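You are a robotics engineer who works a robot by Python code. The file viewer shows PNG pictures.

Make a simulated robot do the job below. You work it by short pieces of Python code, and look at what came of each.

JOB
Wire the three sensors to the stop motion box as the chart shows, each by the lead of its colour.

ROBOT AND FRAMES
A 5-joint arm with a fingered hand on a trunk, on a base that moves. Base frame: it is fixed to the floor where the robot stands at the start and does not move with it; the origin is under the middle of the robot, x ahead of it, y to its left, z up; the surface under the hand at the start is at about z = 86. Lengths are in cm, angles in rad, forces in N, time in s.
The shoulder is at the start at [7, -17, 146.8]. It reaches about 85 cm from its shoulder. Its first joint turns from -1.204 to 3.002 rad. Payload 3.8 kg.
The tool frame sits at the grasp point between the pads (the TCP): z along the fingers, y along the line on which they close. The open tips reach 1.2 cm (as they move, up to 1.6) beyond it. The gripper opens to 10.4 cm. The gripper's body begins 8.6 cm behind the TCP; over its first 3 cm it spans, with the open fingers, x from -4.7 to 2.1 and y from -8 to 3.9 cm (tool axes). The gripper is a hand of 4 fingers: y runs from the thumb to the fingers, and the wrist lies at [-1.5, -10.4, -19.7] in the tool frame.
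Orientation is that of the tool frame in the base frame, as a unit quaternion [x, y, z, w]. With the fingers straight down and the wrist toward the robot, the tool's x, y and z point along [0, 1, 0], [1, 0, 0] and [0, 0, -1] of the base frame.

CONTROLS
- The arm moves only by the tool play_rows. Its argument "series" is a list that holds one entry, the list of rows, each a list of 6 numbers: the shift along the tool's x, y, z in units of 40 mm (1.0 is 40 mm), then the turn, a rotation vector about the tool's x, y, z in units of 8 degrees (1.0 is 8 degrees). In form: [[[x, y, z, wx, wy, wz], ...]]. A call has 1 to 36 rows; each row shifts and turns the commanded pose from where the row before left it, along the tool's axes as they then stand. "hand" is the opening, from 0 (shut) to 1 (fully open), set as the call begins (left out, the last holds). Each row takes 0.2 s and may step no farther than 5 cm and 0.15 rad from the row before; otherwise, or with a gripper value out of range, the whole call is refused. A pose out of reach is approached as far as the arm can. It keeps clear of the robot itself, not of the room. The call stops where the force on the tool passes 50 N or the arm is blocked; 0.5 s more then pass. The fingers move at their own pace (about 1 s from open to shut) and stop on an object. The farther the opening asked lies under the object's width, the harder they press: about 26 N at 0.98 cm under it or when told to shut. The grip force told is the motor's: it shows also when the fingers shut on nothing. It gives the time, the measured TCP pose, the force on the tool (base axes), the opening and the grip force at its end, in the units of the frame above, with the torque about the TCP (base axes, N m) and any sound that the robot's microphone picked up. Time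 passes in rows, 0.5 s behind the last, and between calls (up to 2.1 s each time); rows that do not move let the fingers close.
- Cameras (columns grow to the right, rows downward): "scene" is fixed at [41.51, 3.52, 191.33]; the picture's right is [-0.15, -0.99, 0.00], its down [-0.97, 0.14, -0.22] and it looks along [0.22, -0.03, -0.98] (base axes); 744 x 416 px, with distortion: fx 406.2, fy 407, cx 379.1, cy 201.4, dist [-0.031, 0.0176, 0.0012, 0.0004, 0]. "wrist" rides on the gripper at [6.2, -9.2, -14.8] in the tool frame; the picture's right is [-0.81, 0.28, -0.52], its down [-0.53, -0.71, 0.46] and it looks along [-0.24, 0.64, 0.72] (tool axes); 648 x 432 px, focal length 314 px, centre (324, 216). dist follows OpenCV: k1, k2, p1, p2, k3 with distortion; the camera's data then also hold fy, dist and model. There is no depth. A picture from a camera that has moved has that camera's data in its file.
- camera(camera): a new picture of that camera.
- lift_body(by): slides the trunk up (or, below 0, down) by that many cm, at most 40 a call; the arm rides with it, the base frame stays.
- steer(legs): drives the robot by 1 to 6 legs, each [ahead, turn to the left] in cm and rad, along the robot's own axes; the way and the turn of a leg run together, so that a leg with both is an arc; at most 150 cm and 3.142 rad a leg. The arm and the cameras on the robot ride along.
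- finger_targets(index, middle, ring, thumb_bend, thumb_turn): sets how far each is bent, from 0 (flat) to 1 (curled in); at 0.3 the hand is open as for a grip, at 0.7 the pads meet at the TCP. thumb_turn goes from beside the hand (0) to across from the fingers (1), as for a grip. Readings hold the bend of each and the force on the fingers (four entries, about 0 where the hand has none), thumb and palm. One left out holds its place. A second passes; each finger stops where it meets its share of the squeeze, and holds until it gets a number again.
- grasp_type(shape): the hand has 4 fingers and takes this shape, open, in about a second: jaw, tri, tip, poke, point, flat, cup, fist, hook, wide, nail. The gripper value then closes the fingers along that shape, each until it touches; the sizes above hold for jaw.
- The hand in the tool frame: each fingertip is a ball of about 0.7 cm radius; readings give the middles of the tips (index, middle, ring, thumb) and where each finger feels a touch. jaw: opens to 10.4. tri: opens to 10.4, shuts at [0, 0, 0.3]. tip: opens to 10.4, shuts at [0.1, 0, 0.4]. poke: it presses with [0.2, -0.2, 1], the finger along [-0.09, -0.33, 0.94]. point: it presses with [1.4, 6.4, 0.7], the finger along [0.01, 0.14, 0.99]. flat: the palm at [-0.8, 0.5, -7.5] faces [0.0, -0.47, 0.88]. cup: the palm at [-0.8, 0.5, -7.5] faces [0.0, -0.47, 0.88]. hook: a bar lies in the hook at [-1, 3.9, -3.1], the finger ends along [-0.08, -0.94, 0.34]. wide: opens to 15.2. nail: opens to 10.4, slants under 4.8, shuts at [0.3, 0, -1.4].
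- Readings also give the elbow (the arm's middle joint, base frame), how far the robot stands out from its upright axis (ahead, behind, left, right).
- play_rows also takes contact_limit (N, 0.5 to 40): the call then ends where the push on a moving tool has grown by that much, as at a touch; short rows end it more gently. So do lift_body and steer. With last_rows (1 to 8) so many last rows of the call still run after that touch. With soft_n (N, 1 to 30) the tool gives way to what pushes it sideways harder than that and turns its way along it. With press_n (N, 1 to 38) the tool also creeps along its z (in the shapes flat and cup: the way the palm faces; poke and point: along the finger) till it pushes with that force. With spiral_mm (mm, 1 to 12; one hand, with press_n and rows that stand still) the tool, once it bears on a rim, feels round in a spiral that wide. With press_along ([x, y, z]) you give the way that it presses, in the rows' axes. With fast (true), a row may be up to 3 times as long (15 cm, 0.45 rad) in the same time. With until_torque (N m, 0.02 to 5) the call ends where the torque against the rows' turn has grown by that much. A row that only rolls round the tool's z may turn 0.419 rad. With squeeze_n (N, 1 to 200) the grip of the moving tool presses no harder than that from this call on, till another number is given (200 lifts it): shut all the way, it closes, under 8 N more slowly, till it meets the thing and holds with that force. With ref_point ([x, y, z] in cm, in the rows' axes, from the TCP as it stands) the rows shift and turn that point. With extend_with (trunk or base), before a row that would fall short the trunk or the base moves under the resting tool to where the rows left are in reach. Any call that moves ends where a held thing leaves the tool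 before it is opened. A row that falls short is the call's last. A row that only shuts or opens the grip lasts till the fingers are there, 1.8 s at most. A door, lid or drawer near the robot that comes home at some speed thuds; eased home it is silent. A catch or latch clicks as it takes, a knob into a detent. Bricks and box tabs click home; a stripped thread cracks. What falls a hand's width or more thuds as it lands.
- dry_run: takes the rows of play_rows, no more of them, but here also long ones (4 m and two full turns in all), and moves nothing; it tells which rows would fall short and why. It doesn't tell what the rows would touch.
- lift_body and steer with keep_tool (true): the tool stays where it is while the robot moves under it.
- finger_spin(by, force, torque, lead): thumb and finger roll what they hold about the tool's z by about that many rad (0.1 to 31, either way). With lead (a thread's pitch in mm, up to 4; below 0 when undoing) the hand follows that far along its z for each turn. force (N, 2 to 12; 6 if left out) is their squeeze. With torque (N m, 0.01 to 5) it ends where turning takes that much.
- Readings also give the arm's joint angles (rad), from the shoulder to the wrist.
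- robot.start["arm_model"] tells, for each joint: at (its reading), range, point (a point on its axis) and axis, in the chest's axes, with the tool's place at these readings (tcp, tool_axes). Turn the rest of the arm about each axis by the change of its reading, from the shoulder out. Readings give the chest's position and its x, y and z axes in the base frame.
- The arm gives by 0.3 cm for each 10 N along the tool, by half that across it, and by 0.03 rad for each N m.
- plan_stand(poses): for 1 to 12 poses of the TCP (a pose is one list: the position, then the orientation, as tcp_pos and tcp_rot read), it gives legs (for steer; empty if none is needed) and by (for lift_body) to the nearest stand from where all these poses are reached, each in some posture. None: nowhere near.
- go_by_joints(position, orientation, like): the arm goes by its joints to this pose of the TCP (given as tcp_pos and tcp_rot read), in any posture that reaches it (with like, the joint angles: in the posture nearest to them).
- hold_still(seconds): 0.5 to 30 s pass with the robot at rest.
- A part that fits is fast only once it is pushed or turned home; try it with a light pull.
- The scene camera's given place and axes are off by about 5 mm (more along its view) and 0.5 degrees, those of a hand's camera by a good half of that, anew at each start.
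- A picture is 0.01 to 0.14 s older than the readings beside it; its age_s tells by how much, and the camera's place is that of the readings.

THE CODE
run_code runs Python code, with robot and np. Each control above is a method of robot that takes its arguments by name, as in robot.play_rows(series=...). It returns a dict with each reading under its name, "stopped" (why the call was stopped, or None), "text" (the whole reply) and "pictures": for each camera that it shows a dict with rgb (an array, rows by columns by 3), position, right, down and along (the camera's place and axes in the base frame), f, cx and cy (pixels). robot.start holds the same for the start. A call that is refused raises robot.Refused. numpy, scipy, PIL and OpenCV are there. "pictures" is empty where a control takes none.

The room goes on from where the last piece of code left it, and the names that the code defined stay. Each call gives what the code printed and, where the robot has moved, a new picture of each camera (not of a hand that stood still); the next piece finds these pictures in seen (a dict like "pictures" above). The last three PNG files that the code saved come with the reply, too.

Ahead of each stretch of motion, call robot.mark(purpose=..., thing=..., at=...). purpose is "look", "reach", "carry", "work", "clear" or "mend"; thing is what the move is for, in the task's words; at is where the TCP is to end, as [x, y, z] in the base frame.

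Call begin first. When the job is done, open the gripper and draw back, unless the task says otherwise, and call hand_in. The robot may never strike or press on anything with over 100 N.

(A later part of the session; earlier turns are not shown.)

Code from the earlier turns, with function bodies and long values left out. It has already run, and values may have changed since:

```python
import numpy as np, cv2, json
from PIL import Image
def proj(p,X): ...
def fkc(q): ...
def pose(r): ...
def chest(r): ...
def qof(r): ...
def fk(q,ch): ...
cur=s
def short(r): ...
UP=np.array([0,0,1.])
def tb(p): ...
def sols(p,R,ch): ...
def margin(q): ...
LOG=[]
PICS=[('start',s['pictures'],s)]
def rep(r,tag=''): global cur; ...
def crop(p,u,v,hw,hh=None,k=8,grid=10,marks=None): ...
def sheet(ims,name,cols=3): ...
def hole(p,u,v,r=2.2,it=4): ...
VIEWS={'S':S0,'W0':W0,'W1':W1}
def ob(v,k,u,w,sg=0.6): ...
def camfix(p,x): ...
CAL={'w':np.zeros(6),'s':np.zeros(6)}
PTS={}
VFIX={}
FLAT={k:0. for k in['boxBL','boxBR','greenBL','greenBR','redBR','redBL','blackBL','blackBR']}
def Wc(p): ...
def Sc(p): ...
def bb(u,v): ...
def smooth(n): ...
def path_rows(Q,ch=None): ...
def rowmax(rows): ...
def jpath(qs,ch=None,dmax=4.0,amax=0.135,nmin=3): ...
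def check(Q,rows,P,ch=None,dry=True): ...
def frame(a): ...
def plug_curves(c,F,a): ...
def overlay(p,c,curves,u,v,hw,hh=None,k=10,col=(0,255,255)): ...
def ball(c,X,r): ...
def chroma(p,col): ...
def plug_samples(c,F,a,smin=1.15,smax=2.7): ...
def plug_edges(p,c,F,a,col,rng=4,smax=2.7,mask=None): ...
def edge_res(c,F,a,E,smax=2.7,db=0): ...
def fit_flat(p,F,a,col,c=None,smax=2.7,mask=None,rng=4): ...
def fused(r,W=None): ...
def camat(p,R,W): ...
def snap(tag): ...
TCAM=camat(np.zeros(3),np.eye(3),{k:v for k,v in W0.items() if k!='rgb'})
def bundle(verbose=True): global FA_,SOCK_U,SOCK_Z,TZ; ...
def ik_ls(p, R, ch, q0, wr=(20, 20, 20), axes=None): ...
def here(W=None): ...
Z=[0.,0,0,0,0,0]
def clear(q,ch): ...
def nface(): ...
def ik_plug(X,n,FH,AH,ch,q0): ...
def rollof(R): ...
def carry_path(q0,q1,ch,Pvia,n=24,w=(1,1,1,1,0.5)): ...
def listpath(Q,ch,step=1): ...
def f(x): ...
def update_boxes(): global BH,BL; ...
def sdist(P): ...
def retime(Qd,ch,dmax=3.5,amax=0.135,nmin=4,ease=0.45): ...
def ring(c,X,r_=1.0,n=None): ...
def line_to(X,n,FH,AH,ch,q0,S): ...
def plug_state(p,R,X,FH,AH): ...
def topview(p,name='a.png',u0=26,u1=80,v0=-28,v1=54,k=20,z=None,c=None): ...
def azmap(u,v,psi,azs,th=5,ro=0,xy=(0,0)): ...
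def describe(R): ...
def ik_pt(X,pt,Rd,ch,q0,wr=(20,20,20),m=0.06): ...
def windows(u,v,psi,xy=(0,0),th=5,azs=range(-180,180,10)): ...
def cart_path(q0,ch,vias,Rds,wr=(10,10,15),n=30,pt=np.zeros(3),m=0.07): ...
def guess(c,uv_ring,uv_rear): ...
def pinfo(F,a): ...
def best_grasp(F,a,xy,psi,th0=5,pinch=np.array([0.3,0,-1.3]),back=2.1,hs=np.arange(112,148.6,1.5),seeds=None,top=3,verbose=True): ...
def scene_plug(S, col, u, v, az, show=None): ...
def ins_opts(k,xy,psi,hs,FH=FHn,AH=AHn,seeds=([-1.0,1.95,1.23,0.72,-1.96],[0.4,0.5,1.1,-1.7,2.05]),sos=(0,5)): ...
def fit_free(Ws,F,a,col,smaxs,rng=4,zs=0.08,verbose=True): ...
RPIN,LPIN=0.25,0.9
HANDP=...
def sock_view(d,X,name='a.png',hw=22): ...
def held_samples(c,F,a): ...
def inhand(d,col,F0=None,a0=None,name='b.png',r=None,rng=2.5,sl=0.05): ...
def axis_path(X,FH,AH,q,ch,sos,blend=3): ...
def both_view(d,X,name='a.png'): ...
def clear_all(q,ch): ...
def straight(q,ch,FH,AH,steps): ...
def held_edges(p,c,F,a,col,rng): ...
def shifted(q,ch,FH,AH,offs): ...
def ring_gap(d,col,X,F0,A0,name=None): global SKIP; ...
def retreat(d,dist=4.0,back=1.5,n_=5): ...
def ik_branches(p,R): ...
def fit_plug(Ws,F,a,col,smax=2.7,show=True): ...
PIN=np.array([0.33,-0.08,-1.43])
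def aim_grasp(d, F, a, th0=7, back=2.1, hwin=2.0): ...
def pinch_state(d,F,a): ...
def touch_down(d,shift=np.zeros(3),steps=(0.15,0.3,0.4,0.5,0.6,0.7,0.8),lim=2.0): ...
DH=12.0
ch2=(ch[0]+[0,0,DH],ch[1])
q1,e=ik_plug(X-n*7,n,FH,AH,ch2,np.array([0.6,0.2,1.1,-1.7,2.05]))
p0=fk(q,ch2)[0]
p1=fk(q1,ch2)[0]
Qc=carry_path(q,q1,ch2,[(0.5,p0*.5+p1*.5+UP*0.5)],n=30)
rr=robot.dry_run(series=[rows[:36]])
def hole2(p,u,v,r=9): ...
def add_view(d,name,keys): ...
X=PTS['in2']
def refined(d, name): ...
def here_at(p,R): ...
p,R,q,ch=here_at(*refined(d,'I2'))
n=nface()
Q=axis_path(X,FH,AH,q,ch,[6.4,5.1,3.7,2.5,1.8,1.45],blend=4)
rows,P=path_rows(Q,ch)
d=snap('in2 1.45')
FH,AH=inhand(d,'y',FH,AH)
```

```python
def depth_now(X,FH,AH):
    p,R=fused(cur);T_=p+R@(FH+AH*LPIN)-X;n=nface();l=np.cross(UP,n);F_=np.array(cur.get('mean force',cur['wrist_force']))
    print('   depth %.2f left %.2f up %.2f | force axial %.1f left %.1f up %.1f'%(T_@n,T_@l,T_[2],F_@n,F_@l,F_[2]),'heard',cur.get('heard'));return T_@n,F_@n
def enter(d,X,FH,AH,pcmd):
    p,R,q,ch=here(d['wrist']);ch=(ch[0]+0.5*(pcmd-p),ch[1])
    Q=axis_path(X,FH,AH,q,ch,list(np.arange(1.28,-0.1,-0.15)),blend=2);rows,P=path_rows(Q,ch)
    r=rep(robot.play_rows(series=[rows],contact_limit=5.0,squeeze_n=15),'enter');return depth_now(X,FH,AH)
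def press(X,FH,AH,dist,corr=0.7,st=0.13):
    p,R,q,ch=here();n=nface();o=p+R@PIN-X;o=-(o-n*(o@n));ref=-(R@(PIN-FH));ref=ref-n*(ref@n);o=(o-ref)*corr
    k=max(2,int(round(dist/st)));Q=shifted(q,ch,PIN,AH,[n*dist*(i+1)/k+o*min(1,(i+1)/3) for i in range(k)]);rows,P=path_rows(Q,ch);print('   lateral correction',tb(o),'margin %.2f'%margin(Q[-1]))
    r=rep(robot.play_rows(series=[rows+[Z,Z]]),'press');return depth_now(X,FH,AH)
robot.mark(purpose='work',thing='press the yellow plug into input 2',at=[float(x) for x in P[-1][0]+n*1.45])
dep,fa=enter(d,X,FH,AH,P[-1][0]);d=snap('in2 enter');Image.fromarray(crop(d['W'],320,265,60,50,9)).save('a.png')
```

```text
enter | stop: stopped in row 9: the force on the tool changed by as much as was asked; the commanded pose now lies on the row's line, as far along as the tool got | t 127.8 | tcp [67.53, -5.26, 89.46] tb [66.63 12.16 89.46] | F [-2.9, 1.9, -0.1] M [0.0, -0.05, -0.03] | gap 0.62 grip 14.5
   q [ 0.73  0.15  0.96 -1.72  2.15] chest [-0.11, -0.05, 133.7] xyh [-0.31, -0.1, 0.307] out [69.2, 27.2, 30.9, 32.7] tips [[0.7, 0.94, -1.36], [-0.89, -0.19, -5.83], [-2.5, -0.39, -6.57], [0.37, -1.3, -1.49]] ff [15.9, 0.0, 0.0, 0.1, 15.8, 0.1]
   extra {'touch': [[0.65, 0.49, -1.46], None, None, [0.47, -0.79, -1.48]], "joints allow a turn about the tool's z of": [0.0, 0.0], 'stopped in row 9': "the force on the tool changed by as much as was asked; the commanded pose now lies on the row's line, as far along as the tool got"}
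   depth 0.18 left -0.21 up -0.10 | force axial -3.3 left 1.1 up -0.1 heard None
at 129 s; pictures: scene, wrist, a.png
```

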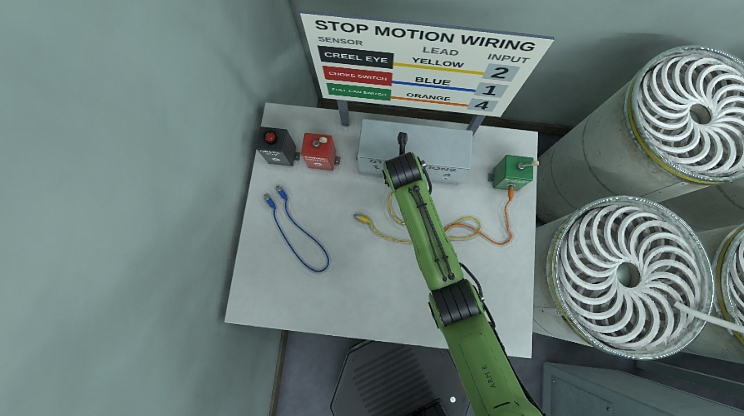

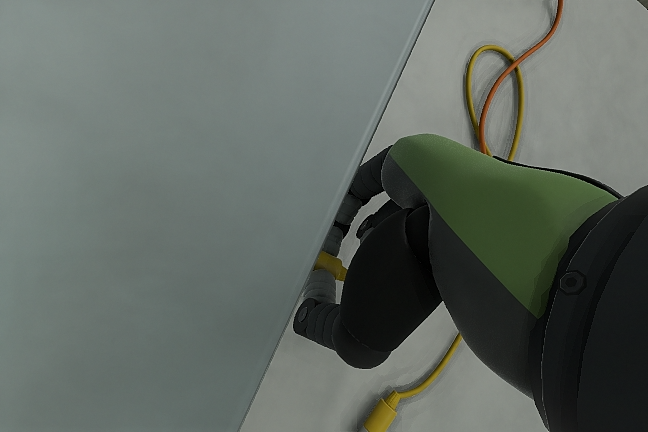

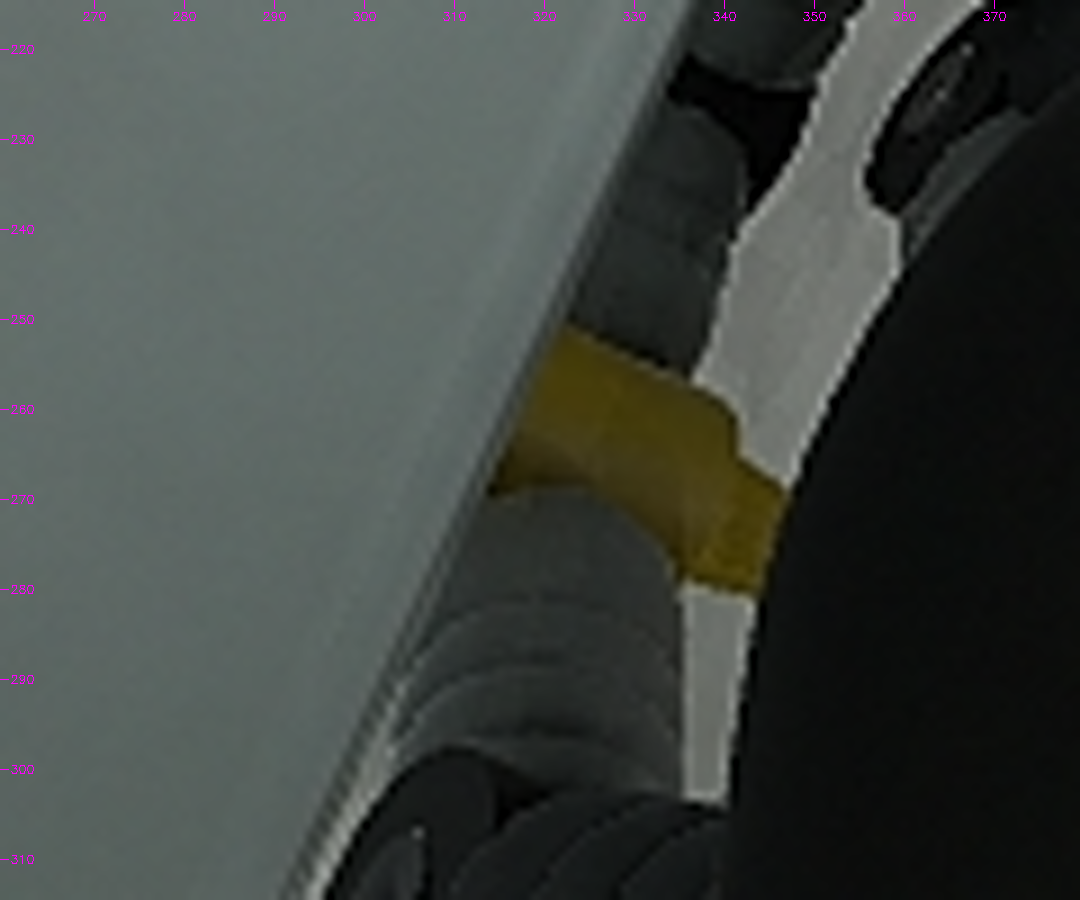

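```python
FH2=FH+AH*0.17
dep,fa=press(X,FH2,AH,1.3);d=snap('in2 press');Image.fromarray(crop(d['W'],330,265,60,50,9)).save('a.png')
```

```text
lateral correction [-0.    0.15  0.07] margin 0.34
press | stop: None | t 131.6 | tcp [68.4, -5.43, 89.49] tb [67.52 12.22 89.49] | F [-15.7, 1.9, -1.1] M [-0.02, -0.14, -0.19] | gap 0.65 grip 14.9
   q [ 0.78  0.15  0.88 -1.68  2.14] chest [-0.4, 0.12, 133.59] xyh [-0.31, -0.1, 0.307] out [69.9, 27.2, 30.9, 33.0] tips [[0.86, 0.95, -1.27], [-0.89, -0.19, -5.83], [-2.5, -0.39, -6.57], [-0.01, -1.28, -1.59]] ff [16.3, 0.0, 0.0, 0.1, 15.2, 0.0]
   extra {'mean force': [-16.44, 2.48, -0.69], 'touch': [[0.69, 0.43, -1.44], None, None, [-0.07, -0.8, -1.5]], "joints allow a turn about the tool's z of": [0.0, 0.0]}
   depth 1.05 left -0.05 up -0.21 | force axial -16.5 left -1.8 up -0.7 heard None
at 132 s; pictures: scene, wrist, a.png
```

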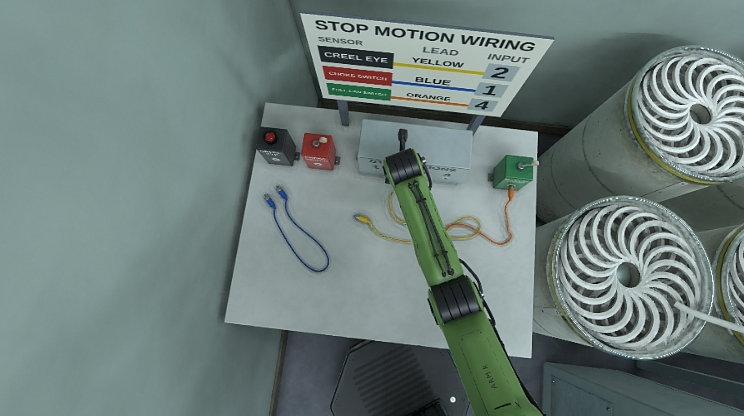

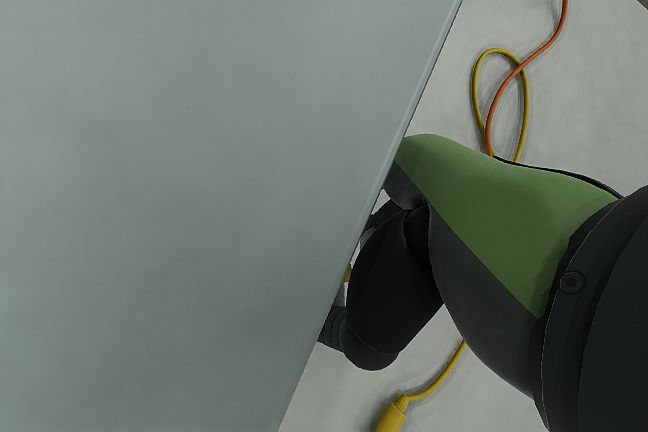

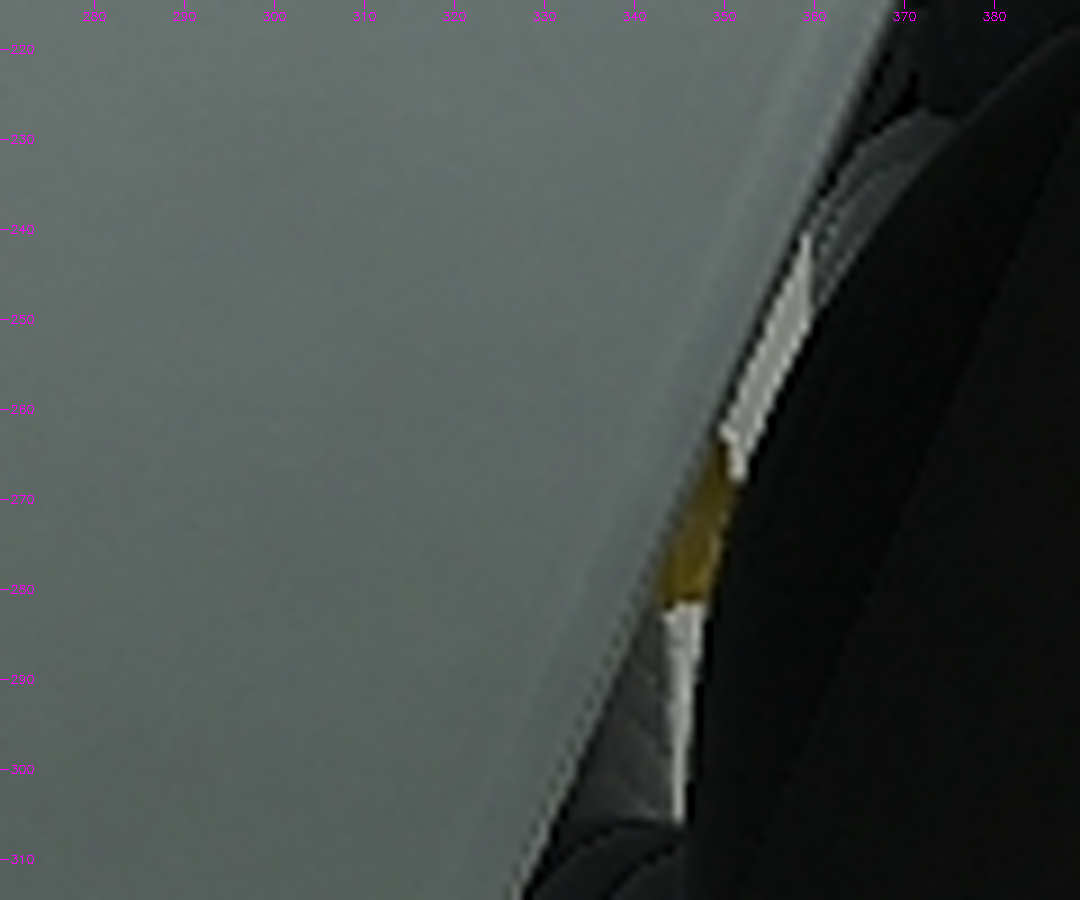

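```python
import inspect
d=snap('in2 loaded')
from PIL import Image
Image.fromarray(d['wrist']['rgb']).resize((1296,864),Image.LANCZOS).save('a.png')
Image.fromarray(d['scene']['rgb']).resize((1488,832),Image.LANCZOS).save('b.png')
print(FH,AH,FH2,X,tb(X))
for t,l in LOG[-14:]:
    print(t,l['clock'],l['tcp_pos'],l.get('mean force',l['wrist_force']),l['moment'],l['fingertips'][0],l['fingertips'][3],l.get('touch'),l['finger forces'],l.get('heard'))
```

```text
[ 2.61 -0.29 -1.22] [ 0.99 -0.07  0.1 ] [ 2.78 -0.3  -1.2 ] [70.56 -6.56 90.91] [69.89 11.68 90.91]
up 99.9 [58.02, -35.26, 101.15] [-0.5, -0.8, 0.1] [-0.01, -0.01, 0.04] [0.34, 2.14, -1.33] [0.29, -2.2, -1.49] None [0.1, 0.0, 0.0, 0.0, 0.0, 0.0] None
swing 105.5 [26.28, -17.35, 92.6] [-0.6, -0.6, -0.2] [-0.01, 0.02, -0.02] [0.34, 2.14, -1.33] [0.29, -2.2, -1.49] None [0.0, 0.1, 0.0, 0.1, 0.0, 0.1] None
turn 106.7 [29.82, -10.19, 92.62] [-0.2, -1.2, -0.2] [-0.01, 0.01, -0.04] [0.34, 2.14, -1.33] [0.29, -2.2, -1.49] None [0.0, 0.0, 0.0, 0.0, 0.0, 0.0] None
aim 107.4 [29.64, -10.8, 91.76] [-0.4, -0.1, -0.2] [0.0, 0.01, -0.03] [0.32, 2.01, -1.36] [0.32, -2.1, -1.4] None [0.1, 0.1, 0.0, 0.0, 0.1, 0.1] None
down 108.7 [29.62, -10.55, 85.93] [0.9, 0.2, 0.1] [0.01, 0.02, 0.02] [0.31, 2.01, -1.3] [0.32, -2.1, -1.4] None [0.0, 0.1, 0.0, 0.0, 0.0, 0.0] None
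touch 110.5 [29.84, -10.57, 85.34] [0.0, -0.4, 1.4] [0.0, 0.02, -0.02] [0.19, 1.97, -1.4] [0.2, -2.08, -1.56] [[0.59, 1.65, -0.64], None, None, None] [0.6, 0.0, 0.1, 0.0, 0.1, 0.0] None
lean 111.4 [29.83, -10.61, 85.73] [-0.1, -0.1, 0.4] [-0.01, 0.0, 0.01] [0.19, 1.97, -1.4] [0.27, -2.12, -1.49] None [0.0, 0.1, 0.0, 0.0, 0.1, 0.0] None
down 112.6 [30.02, -10.6, 85.33] [-0.7, -1.1, 1.3] [0.0, 0.01, -0.04] [0.19, 1.97, -1.4] [0.15, -2.18, -1.53] [None, None, None, [-0.25, -2.33, -0.73]] [0.0, 0.0, 0.0, 0.1, 0.3, 0.1] None
pinch 114.1 [30.02, -10.61, 85.33] [-0.08, -0.18, 0.2] [0.02, 0.04, -0.01] [0.39, 1.02, -1.39] [0.28, -1.39, -1.51] [[0.21, 0.65, -1.39], None, None, [0.3, -0.76, -1.51]] [8.8, 0.0, 0.0, 0.0, 8.7, 0.0] None
lift 116.1 [30.01, -10.75, 97.23] [0.5, 0.8, -0.4] [0.03, -0.02, 0.0] [0.32, 1.04, -1.31] [0.28, -1.39, -1.51] [[0.27, 0.52, -1.43], None, None, [0.32, -0.75, -1.34]] [8.9, 0.1, 0.1, 0.0, 8.9, 0.0] None
carry 122.3 [61.47, -3.46, 89.6] [0.1, -0.2, 0.5] [-0.01, 0.02, -0.03] [0.32, 1.04, -1.31] [0.28, -1.39, -1.51] [[0.32, 0.6, -1.39], None, None, [0.24, -0.83, -1.39]] [8.6, 0.0, 0.0, 0.0, 8.4, 0.0] None
align 125.0 [66.93, -4.95, 89.6] [-0.2, -0.1, 0.5] [-0.03, 0.04, -0.02] [0.32, 1.04, -1.31] [0.28, -1.39, -1.51] [[0.25, 0.62, -1.42], None, None, [0.26, -0.79, -1.36]] [8.6, 0.1, 0.0, 0.0, 8.5, 0.0] None
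enter 127.8 [67.53, -5.26, 89.46] [-2.9, 1.9, -0.1] [0.0, -0.05, -0.03] [0.7, 0.94, -1.36] [0.37, -1.3, -1.49] [[0.65, 0.49, -1.46], None, None, [0.47, -0.79, -1.48]] [15.9, 0.0, 0.0, 0.1, 15.8, 0.1] None
press 131.6 [68.4, -5.43, 89.49] [-16.44, 2.48, -0.69] [-0.02, -0.14, -0.19] [0.86, 0.95, -1.27] [-0.01, -1.28, -1.59] [[0.69, 0.43, -1.44], None, None, [-0.07, -0.8, -1.5]] [16.3, 0.0, 0.0, 0.1, 15.2, 0.0] None
at 132 s; pictures: a.png, b.png
```

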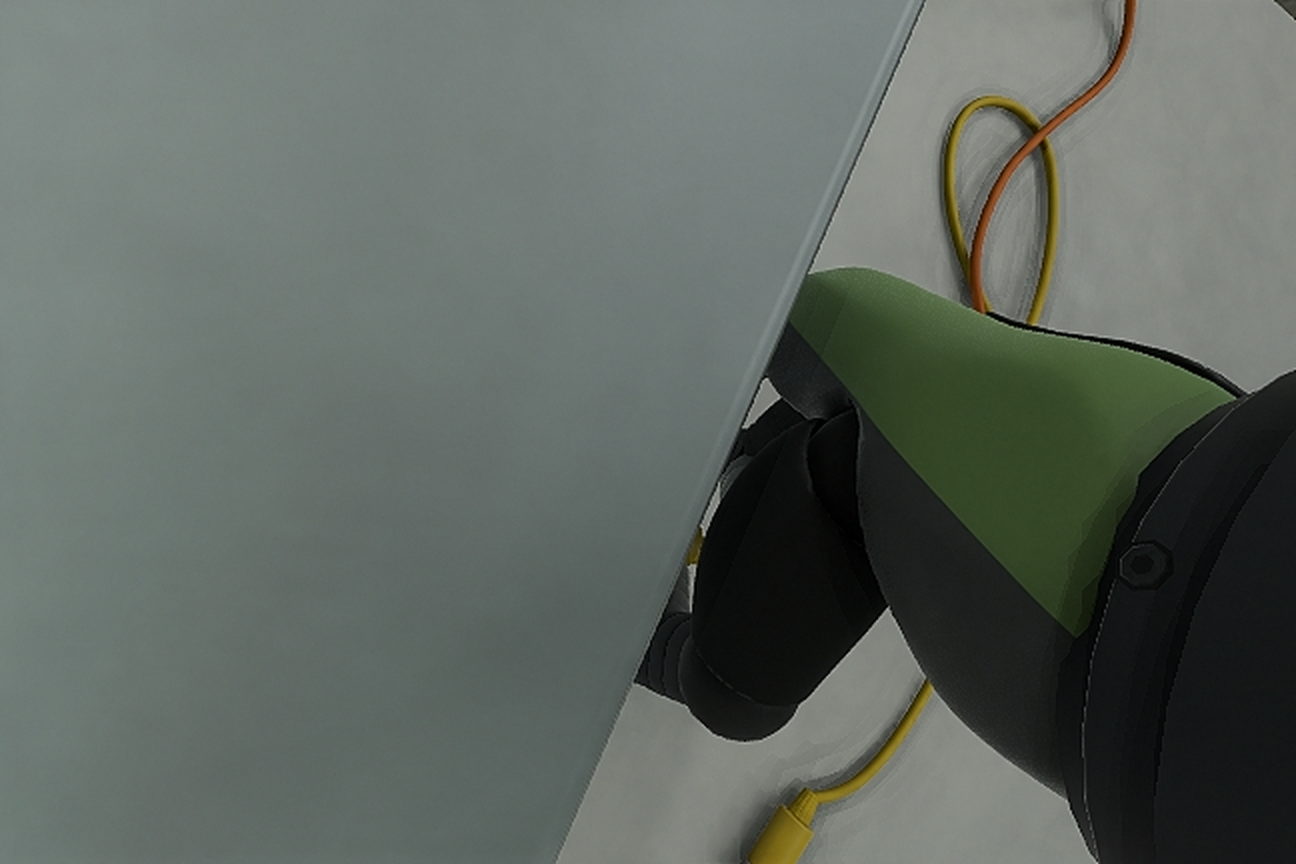

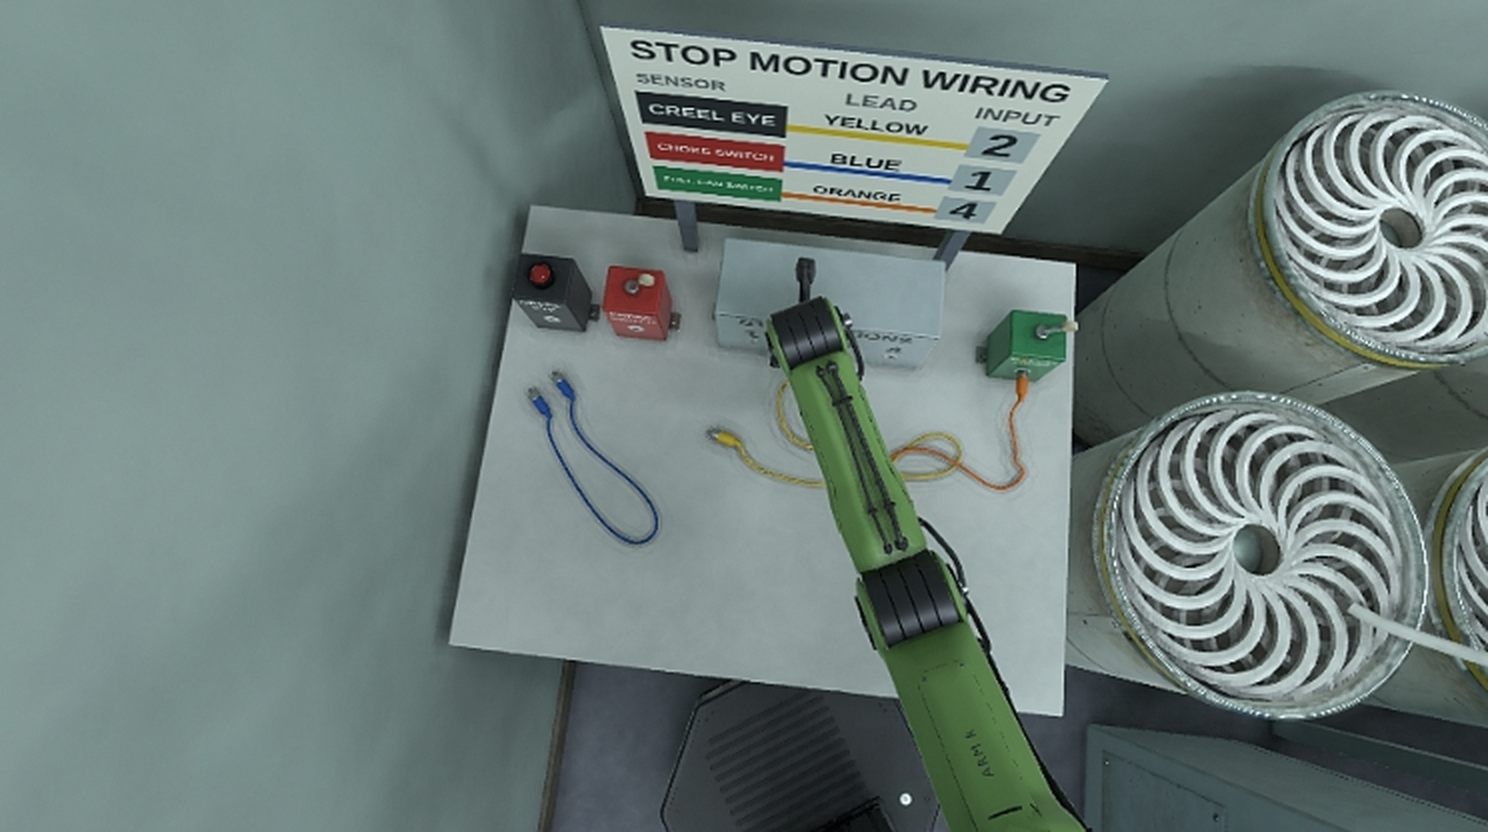

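```python
print([(i,t,c['clock']) for i,(t,dd,c) in enumerate(PICS)][-22:])
sel=[x for x in PICS if x[2]['clock']>=122]
ims=[]
seen_=set()
for t,dd,c in sel:
    if c['clock'] in seen_: continue
    seen_.add(c['clock'])
    im=dict(dd['wrist']);im['rgb']=np.clip(255*(dd['wrist']['rgb']/255.)**0.6,0,255).astype(np.uint8)
    ims.append(crop(im,335,272,36,30,10))
    print(t,c['clock'])
sheet(ims,'a.png',2)
```

```text
[(21, 'pre green 2', 81.5), (22, 'green 1.45', 82.8), (23, 'green push', 85.1), (24, 'green push2', 87.8), (25, 'green push3', 90.4), (26, 'green press', 91.3), (27, 'green press2', 92.5), (28, 'green pull', 94.0), (29, 'green pull2', 95.0), (30, 'green released', 98.3), (31, 'green up', 99.9), (32, 'y2 a', 105.5), (33, 'y2 b', 106.7), (34, 'y2 low', 108.7), (35, 'y2 touch', 110.5), (36, 'y2 touch2', 112.6), (37, 'y2 shut', 114.1), (38, 'pre in2', 122.3), (39, 'in2 1.45', 125.0), (40, 'in2 enter', 127.8), (41, 'in2 press', 131.6), (42, 'in2 loaded', 131.6)]
pre in2 122.3
in2 1.45 125.0
in2 enter 127.8
in2 press 131.6
at 132 s; pictures: a.png
```

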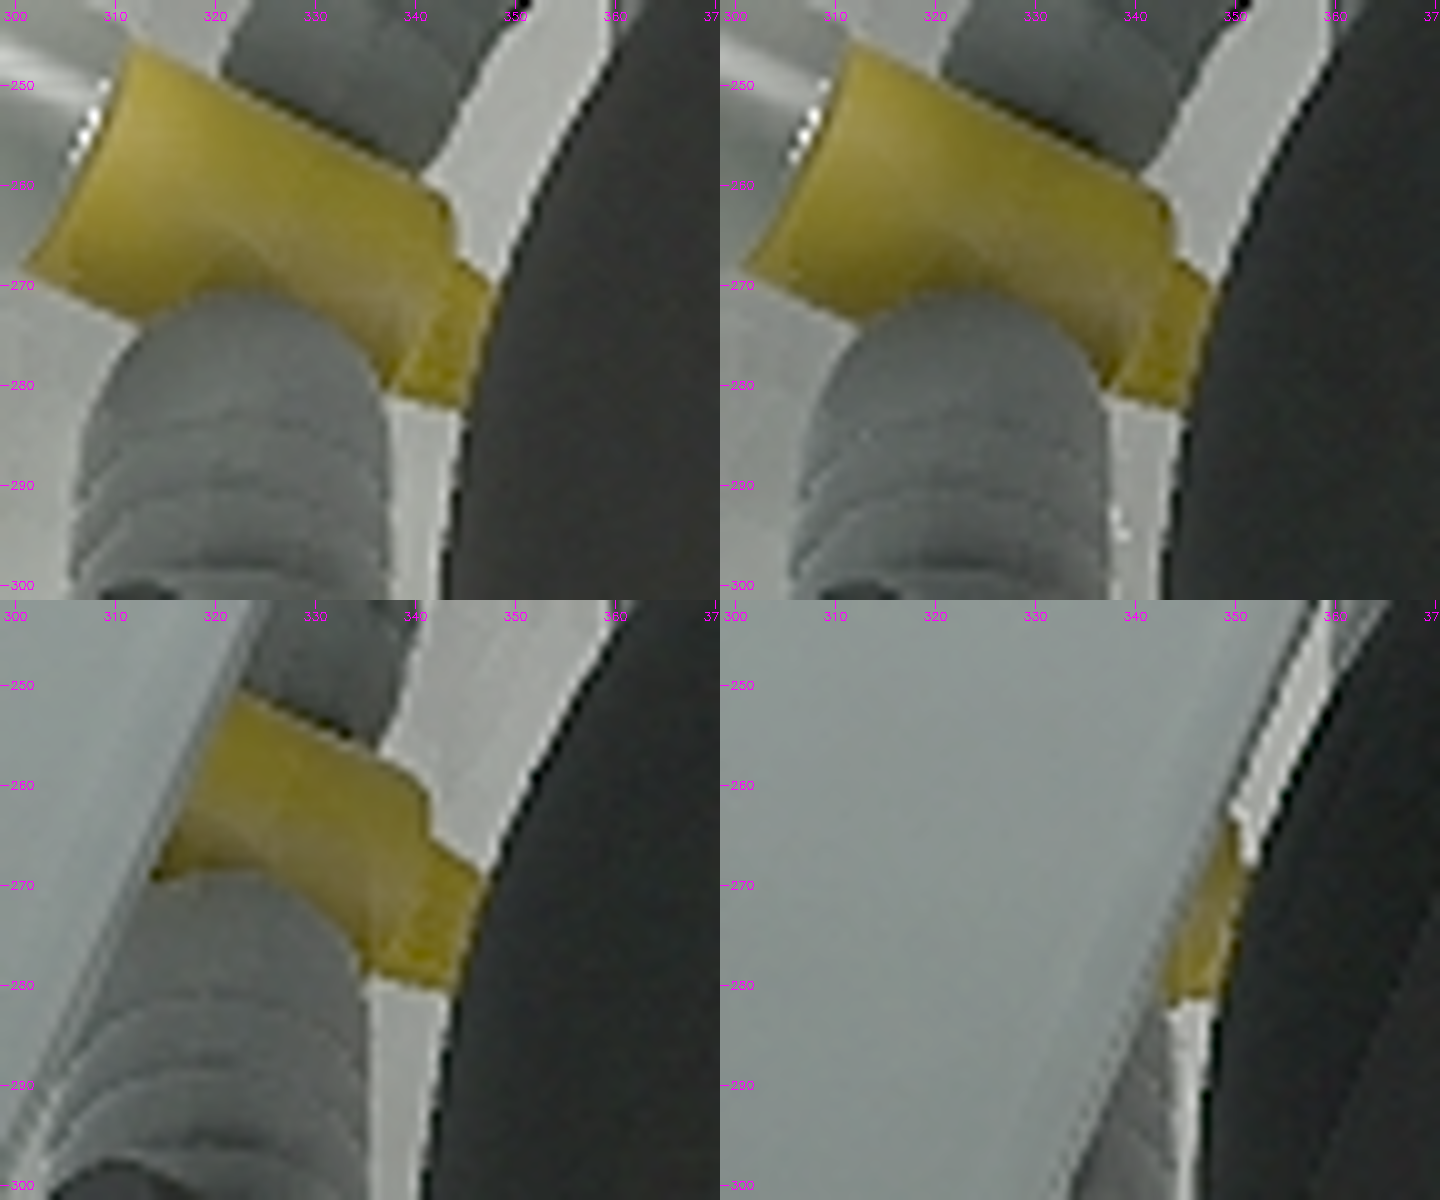

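```python
n=nface();l=np.cross(UP,n)
def sock_wrench(r,X,tag=''):
    p,R=pose(r);F_=np.array(r.get('mean force',r['wrist_force']));M=np.array(r['moment']);Ms=M-np.cross((X-p)/100,F_);n=nface();l=np.cross(UP,n)
    print(tag,'F n,l,z',np.round([F_@n,F_@l,F_[2]],1),'Msock n,l,z',np.round([Ms@n,Ms@l,Ms[2]],3),'| tool F',np.round(R.T@F_,1),'M',np.round(R.T@Ms,3))
for i in range(25,33): sock_wrench(LOG[i][1],PTS['green'],LOG[i][0])
for t,l_ in LOG[-3:]: sock_wrench(l_,X,t)
r=robot.camera(camera='wrist');print({k:v for k,v in r.items() if k not in('pictures',)})
p,R,q,ch=here(d['wrist']);print(describe(R),np.round(clear_all(q,ch),1));print(HANDP)
plug_state(p,R,X,FH2-AH*0.55,AH)
```

```text
align F n,l,z [ 0.4 -0.8 -1. ] Msock n,l,z [ 0.02 -0.01  0.04] | tool F [ 0.4  1.3 -0. ] M [ 0.03 -0.03 -0.03]
push F n,l,z [-3.5 -0.2 -0.4] Msock n,l,z [ 0.04 -0.    0.01] | tool F [-3.4  0.4 -0.7] M [ 0.04 -0.01  0.  ]
push F n,l,z [-5.8  0.8  1.1] Msock n,l,z [-0.01  0.01 -0.06] | tool F [-5.7 -1.3 -1.3] M [-0.01  0.04  0.04]
push F n,l,z [-5.  -0.1  2.3] Msock n,l,z [ 0.03  0.02 -0.01] | tool F [-4.7 -1.7 -2.5] M [ 0.03 -0.    0.02]
press F n,l,z [-7.8 -0.3  1.5] Msock n,l,z [-0.01 -0.   -0.03] | tool F [-7.4 -0.9 -2.7] M [-0.01  0.03  0.01]
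press F n,l,z [-13.4  -1.6   1.6] Msock n,l,z [-0.01  0.04  0.05] | tool F [-12.7   0.   -5. ] M [-0.01 -0.06 -0.01]
pull F n,l,z [-0.2  0.3  0.8] Msock n,l,z [-0.02 -0.01  0.03] | tool F [-0.1 -0.8 -0.2] M [-0.01 -0.01 -0.03]
pull F n,l,z [4.3 1.6 0.9] Msock n,l,z [-0.01  0.01  0.02] | tool F [ 4.  -1.8  1.6] M [-0.01 -0.02 -0.  ]
align F n,l,z [-0.2 -0.1  0.5] Msock n,l,z [-0.04  0.05 -0.01] | tool F [-0.1 -0.1 -0.5] M [-0.04 -0.04  0.03]
enter F n,l,z [-3.3  1.1 -0.1] Msock n,l,z [ 0.03 -0.   -0.05] | tool F [-3.4 -0.7  0.3] M [0.03 0.03 0.04]
press F n,l,z [-16.5  -1.8  -0.7] Msock n,l,z [-0.01  0.08 -0.06] | tool F [-16.2   3.1  -1.9] M [-0.02 -0.04  0.09]
{'stopped': None, 'text': 'taken', 'taken': ''}
[-6.5  2.5 31.1] [19.3 30.2 19.9 13.1  8.4  3.9  1.7  1.7  1.6  1.5  3.   2.9  1.4  6.   1.4  1.   0.8  4.   1.6  4.4  5.   4.9  1.9]
[[  0.4    1.    -1.4    0.75]
 [  0.25  -1.4   -1.5    0.8 ]
 [  0.6    2.8   -1.6    0.9 ]
 [  0.95   4.1   -3.7    0.95]
 [ -0.95   2.9   -2.6    0.95]
 [ -2.9    2.9   -2.6    1.  ]
 [  1.1    2.9   -7.     1.1 ]
 [ -3.6    2.9   -7.     1.1 ]
 [  0.2   -3.4   -1.7    0.95]
 [  0.3   -4.7   -4.3    1.4 ]
 [  0.5   -4.5   -8.5    1.9 ]
 [ -2.7   -5.   -10.     2.  ]
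 [  0.1    0.   -10.5    2.  ]
 [ -2.7    0.   -10.5    2.  ]
 [  3.    -8.5  -14.5    1.5 ]
 [  6.2   -9.2  -14.8    2.3 ]
 [ -1.5   -4.5  -12.     3.5 ]]
  pin tip: depth 0.54 left -0.02 up -0.16 | yaw -0.2 pitch -0.4 roll 31
at 132 s; pictures: none, as the robot has not moved
```

```python
p,R,q,ch=here(d['wrist']);n=nface();l=np.cross(UP,n)
ym=-R[:,1];ym=ym-n*(ym@n);ym/=np.linalg.norm(ym);print(ym@l,ym[2])
off=ym*0.22+UP*0.1
robot.mark(purpose='work',thing='yellow lead plug into input 2',at=list(np.round(p+off+n*0.3,2)))
Q=shifted(q,ch,PIN,AH,[off*x for x in (0.35,0.7,1.0)]);rows,P=path_rows(Q,ch);print(np.round(rows,3))
r=rep(robot.play_rows(series=[rows+[Z,Z]]),'square');depth_now(X,FH2,AH);sock_wrench(cur,X)
d=snap('in2 square');im=dict(d['wrist']);im['rgb']=np.clip(255*(im['rgb']/255.)**0.6,0,255).astype(np.uint8);sheet([crop(im,335,272,36,30,10)],'a.png')
```

```text
0.8558543458862308 0.5172169164167507
[[-0.   -0.02 -0.01  0.01 -0.    0.  ]
 [-0.   -0.02 -0.01  0.01 -0.    0.  ]
 [-0.   -0.02 -0.01  0.   -0.    0.  ]]
square | stop: None | t 132.8 | tcp [68.85, -5.3, 89.75] tb [67.92 12.46 89.75] | F [-7.8, -0.7, -0.6] M [0.0, -0.12, -0.04] | gap 0.62 grip 15.1
   q [ 0.79  0.16  0.86 -1.68  2.14] chest [-0.15, 0.01, 133.57] xyh [-0.3, -0.1, 0.307] out [70.4, 27.2, 30.9, 33.2] tips [[0.25, 1.03, -1.29], [-0.89, -0.19, -5.83], [-2.5, -0.39, -6.57], [0.14, -1.22, -1.58]] ff [17.6, 0.0, 0.0, 0.0, 14.5, 0.0]
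   extra {'mean force': [-9.29, -1.2, -1.8], 'touch': [[0.33, 0.64, -1.32], None, None, [0.1, -0.63, -1.52]], "joints allow a turn about the tool's z of": [0.0, 0.0], 'heard': 'snap'}
   depth 1.54 left 0.08 up 0.05 | force axial -8.7 left -3.5 up -1.8 heard snap
 F n,l,z [-8.7 -3.5 -1.8] Msock n,l,z [-0.03 -0.05  0.1 ] | tool F [-8.3  4.6 -1.1] M [-0.01 -0.01 -0.11]
at 134 s; pictures: scene, wrist, a.png
```

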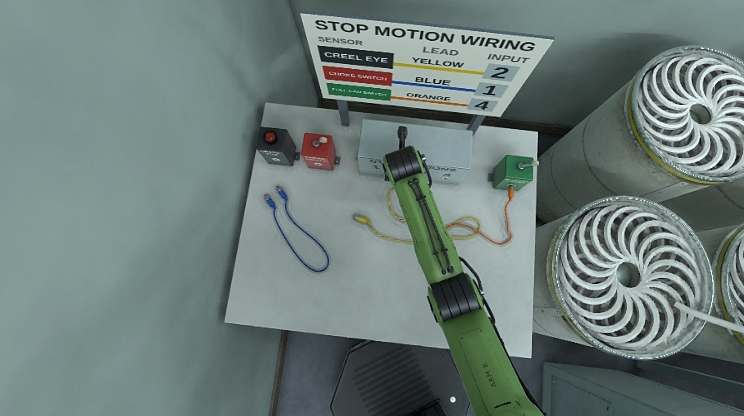

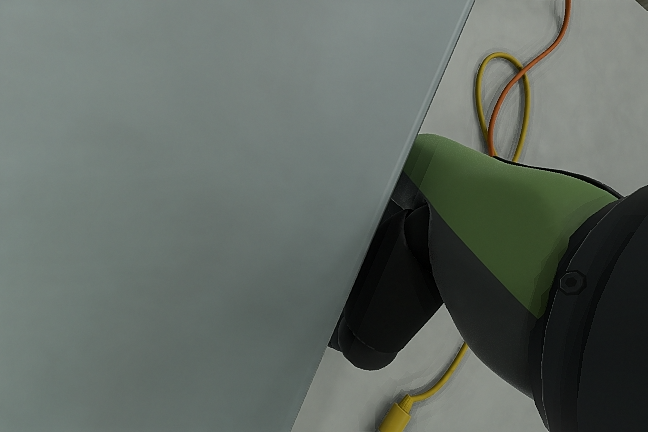

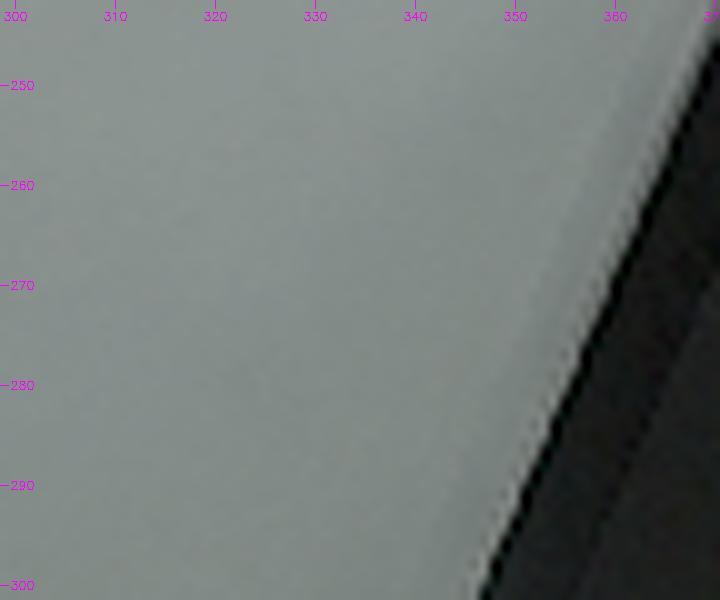

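```python
p,R,q,ch=here(d['wrist'])
robot.mark(purpose='work',thing='light pull on the yellow plug in input 2',at=list(np.round(p-n*0.4,2)))
Q=shifted(q,ch,PIN,AH,[(-n*0.66-off*0.5)*x for x in (0.3,0.6,0.85,1.0)]);rows,P=path_rows(Q,ch)
r=rep(robot.play_rows(series=[rows+[Z,Z]]),'pull');depth_now(X,FH2,AH);sock_wrench(cur,X)
d=snap('in2 pull')
```

```text
pull | stop: None | t 136.4 | tcp [68.65, -5.26, 89.68] tb [67.72 12.45 89.68] | F [2.6, -2.8, 0.4] M [0.04, -0.01, 0.04] | gap 0.7 grip 15.1
   q [ 0.78  0.15  0.9  -1.69  2.14] chest [-0.03, -0.09, 133.68] xyh [-0.3, -0.1, 0.307] out [70.2, 27.2, 30.9, 33.1] tips [[0.25, 1.03, -1.29], [-0.89, -0.19, -5.83], [-2.5, -0.39, -6.57], [0.12, -1.33, -1.53]] ff [15.9, 0.0, 0.1, 0.0, 13.9, 0.0]
   extra {'mean force': [2.02, -2.53, 0.04], 'touch': [[0.26, 0.54, -1.38], None, None, [0.14, -0.81, -1.5]], "joints allow a turn about the tool's z of": [0.0, 0.0]}
   depth 1.35 left 0.10 up 0.13 | force axial 2.6 left -1.9 up 0.0 heard None
 F n,l,z [ 2.6 -1.9  0. ] Msock n,l,z [ 0.02 -0.03  0.06] | tool F [ 2.8  1.5 -0.8] M [ 0.02 -0.01 -0.07]
at 137 s; pictures: scene, wrist
```

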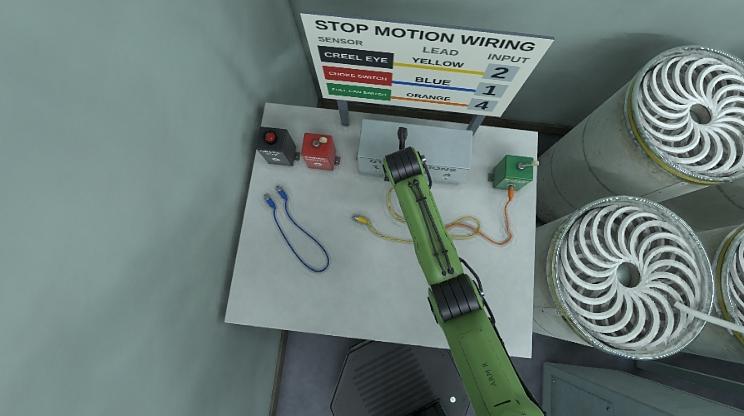

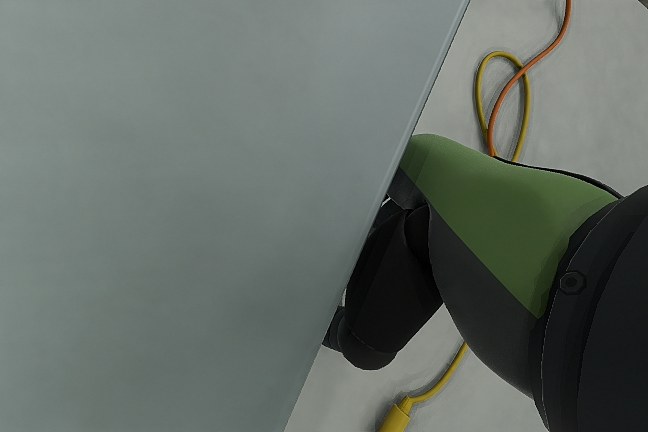

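```python
rows,P=retreat(d,4.0,2.5);print(np.round(rows,2),tb(P[-1][0]))
robot.mark(purpose='clear',thing='yellow lead plug in input 2',at=list(np.round(P[-1][0],2)))
r=rep(robot.play_rows(series=[[Z]+rows],hand=0.26,squeeze_n=10),'release')
d=snap('in2 released');Image.fromarray(d['wrist']['rgb']).resize((1296,864),Image.LANCZOS).save('b.png');topview(d['scene'])
```

```text
rows 5 max [1.22 0.01] min clear (0.53, 16) min margin 0.10 tcp z min 89.8
[[ 0.    0.   -0.15 -0.03  0.   -0.  ]
 [-0.05  0.01 -0.23 -0.05  0.   -0.  ]
 [-0.13  0.01 -0.26 -0.05  0.   -0.01]
 [-0.18  0.02 -0.24 -0.05  0.   -0.  ]
 [-0.16  0.02 -0.17 -0.03  0.   -0.  ]] [65.21 10.35 93.16]
release | stop: None | t 139.7 | tcp [65.45, -6.57, 93.15] tb [64.96 10.37 93.15] | F [0.1, 0.3, -0.5] M [0.03, 0.01, 0.0] | gap 2.79 grip 0.1
   q [ 0.67  0.17  1.22 -1.91  2.14] chest [0.13, -0.03, 133.71] xyh [-0.31, -0.1, 0.307] out [66.9, 27.2, 30.9, 33.2] tips [[0.16, 2.06, -1.44], [-0.95, -0.35, -4.73], [-2.55, -0.67, -5.58], [0.22, -2.2, -1.52]] ff [0.0, 0.0, 0.1, 0.0, 0.0, 0.0]
   extra {"joints allow a turn about the tool's z of": [0.0, 0.0]}
at 140 s; pictures: scene, wrist, b.png, a.png
```

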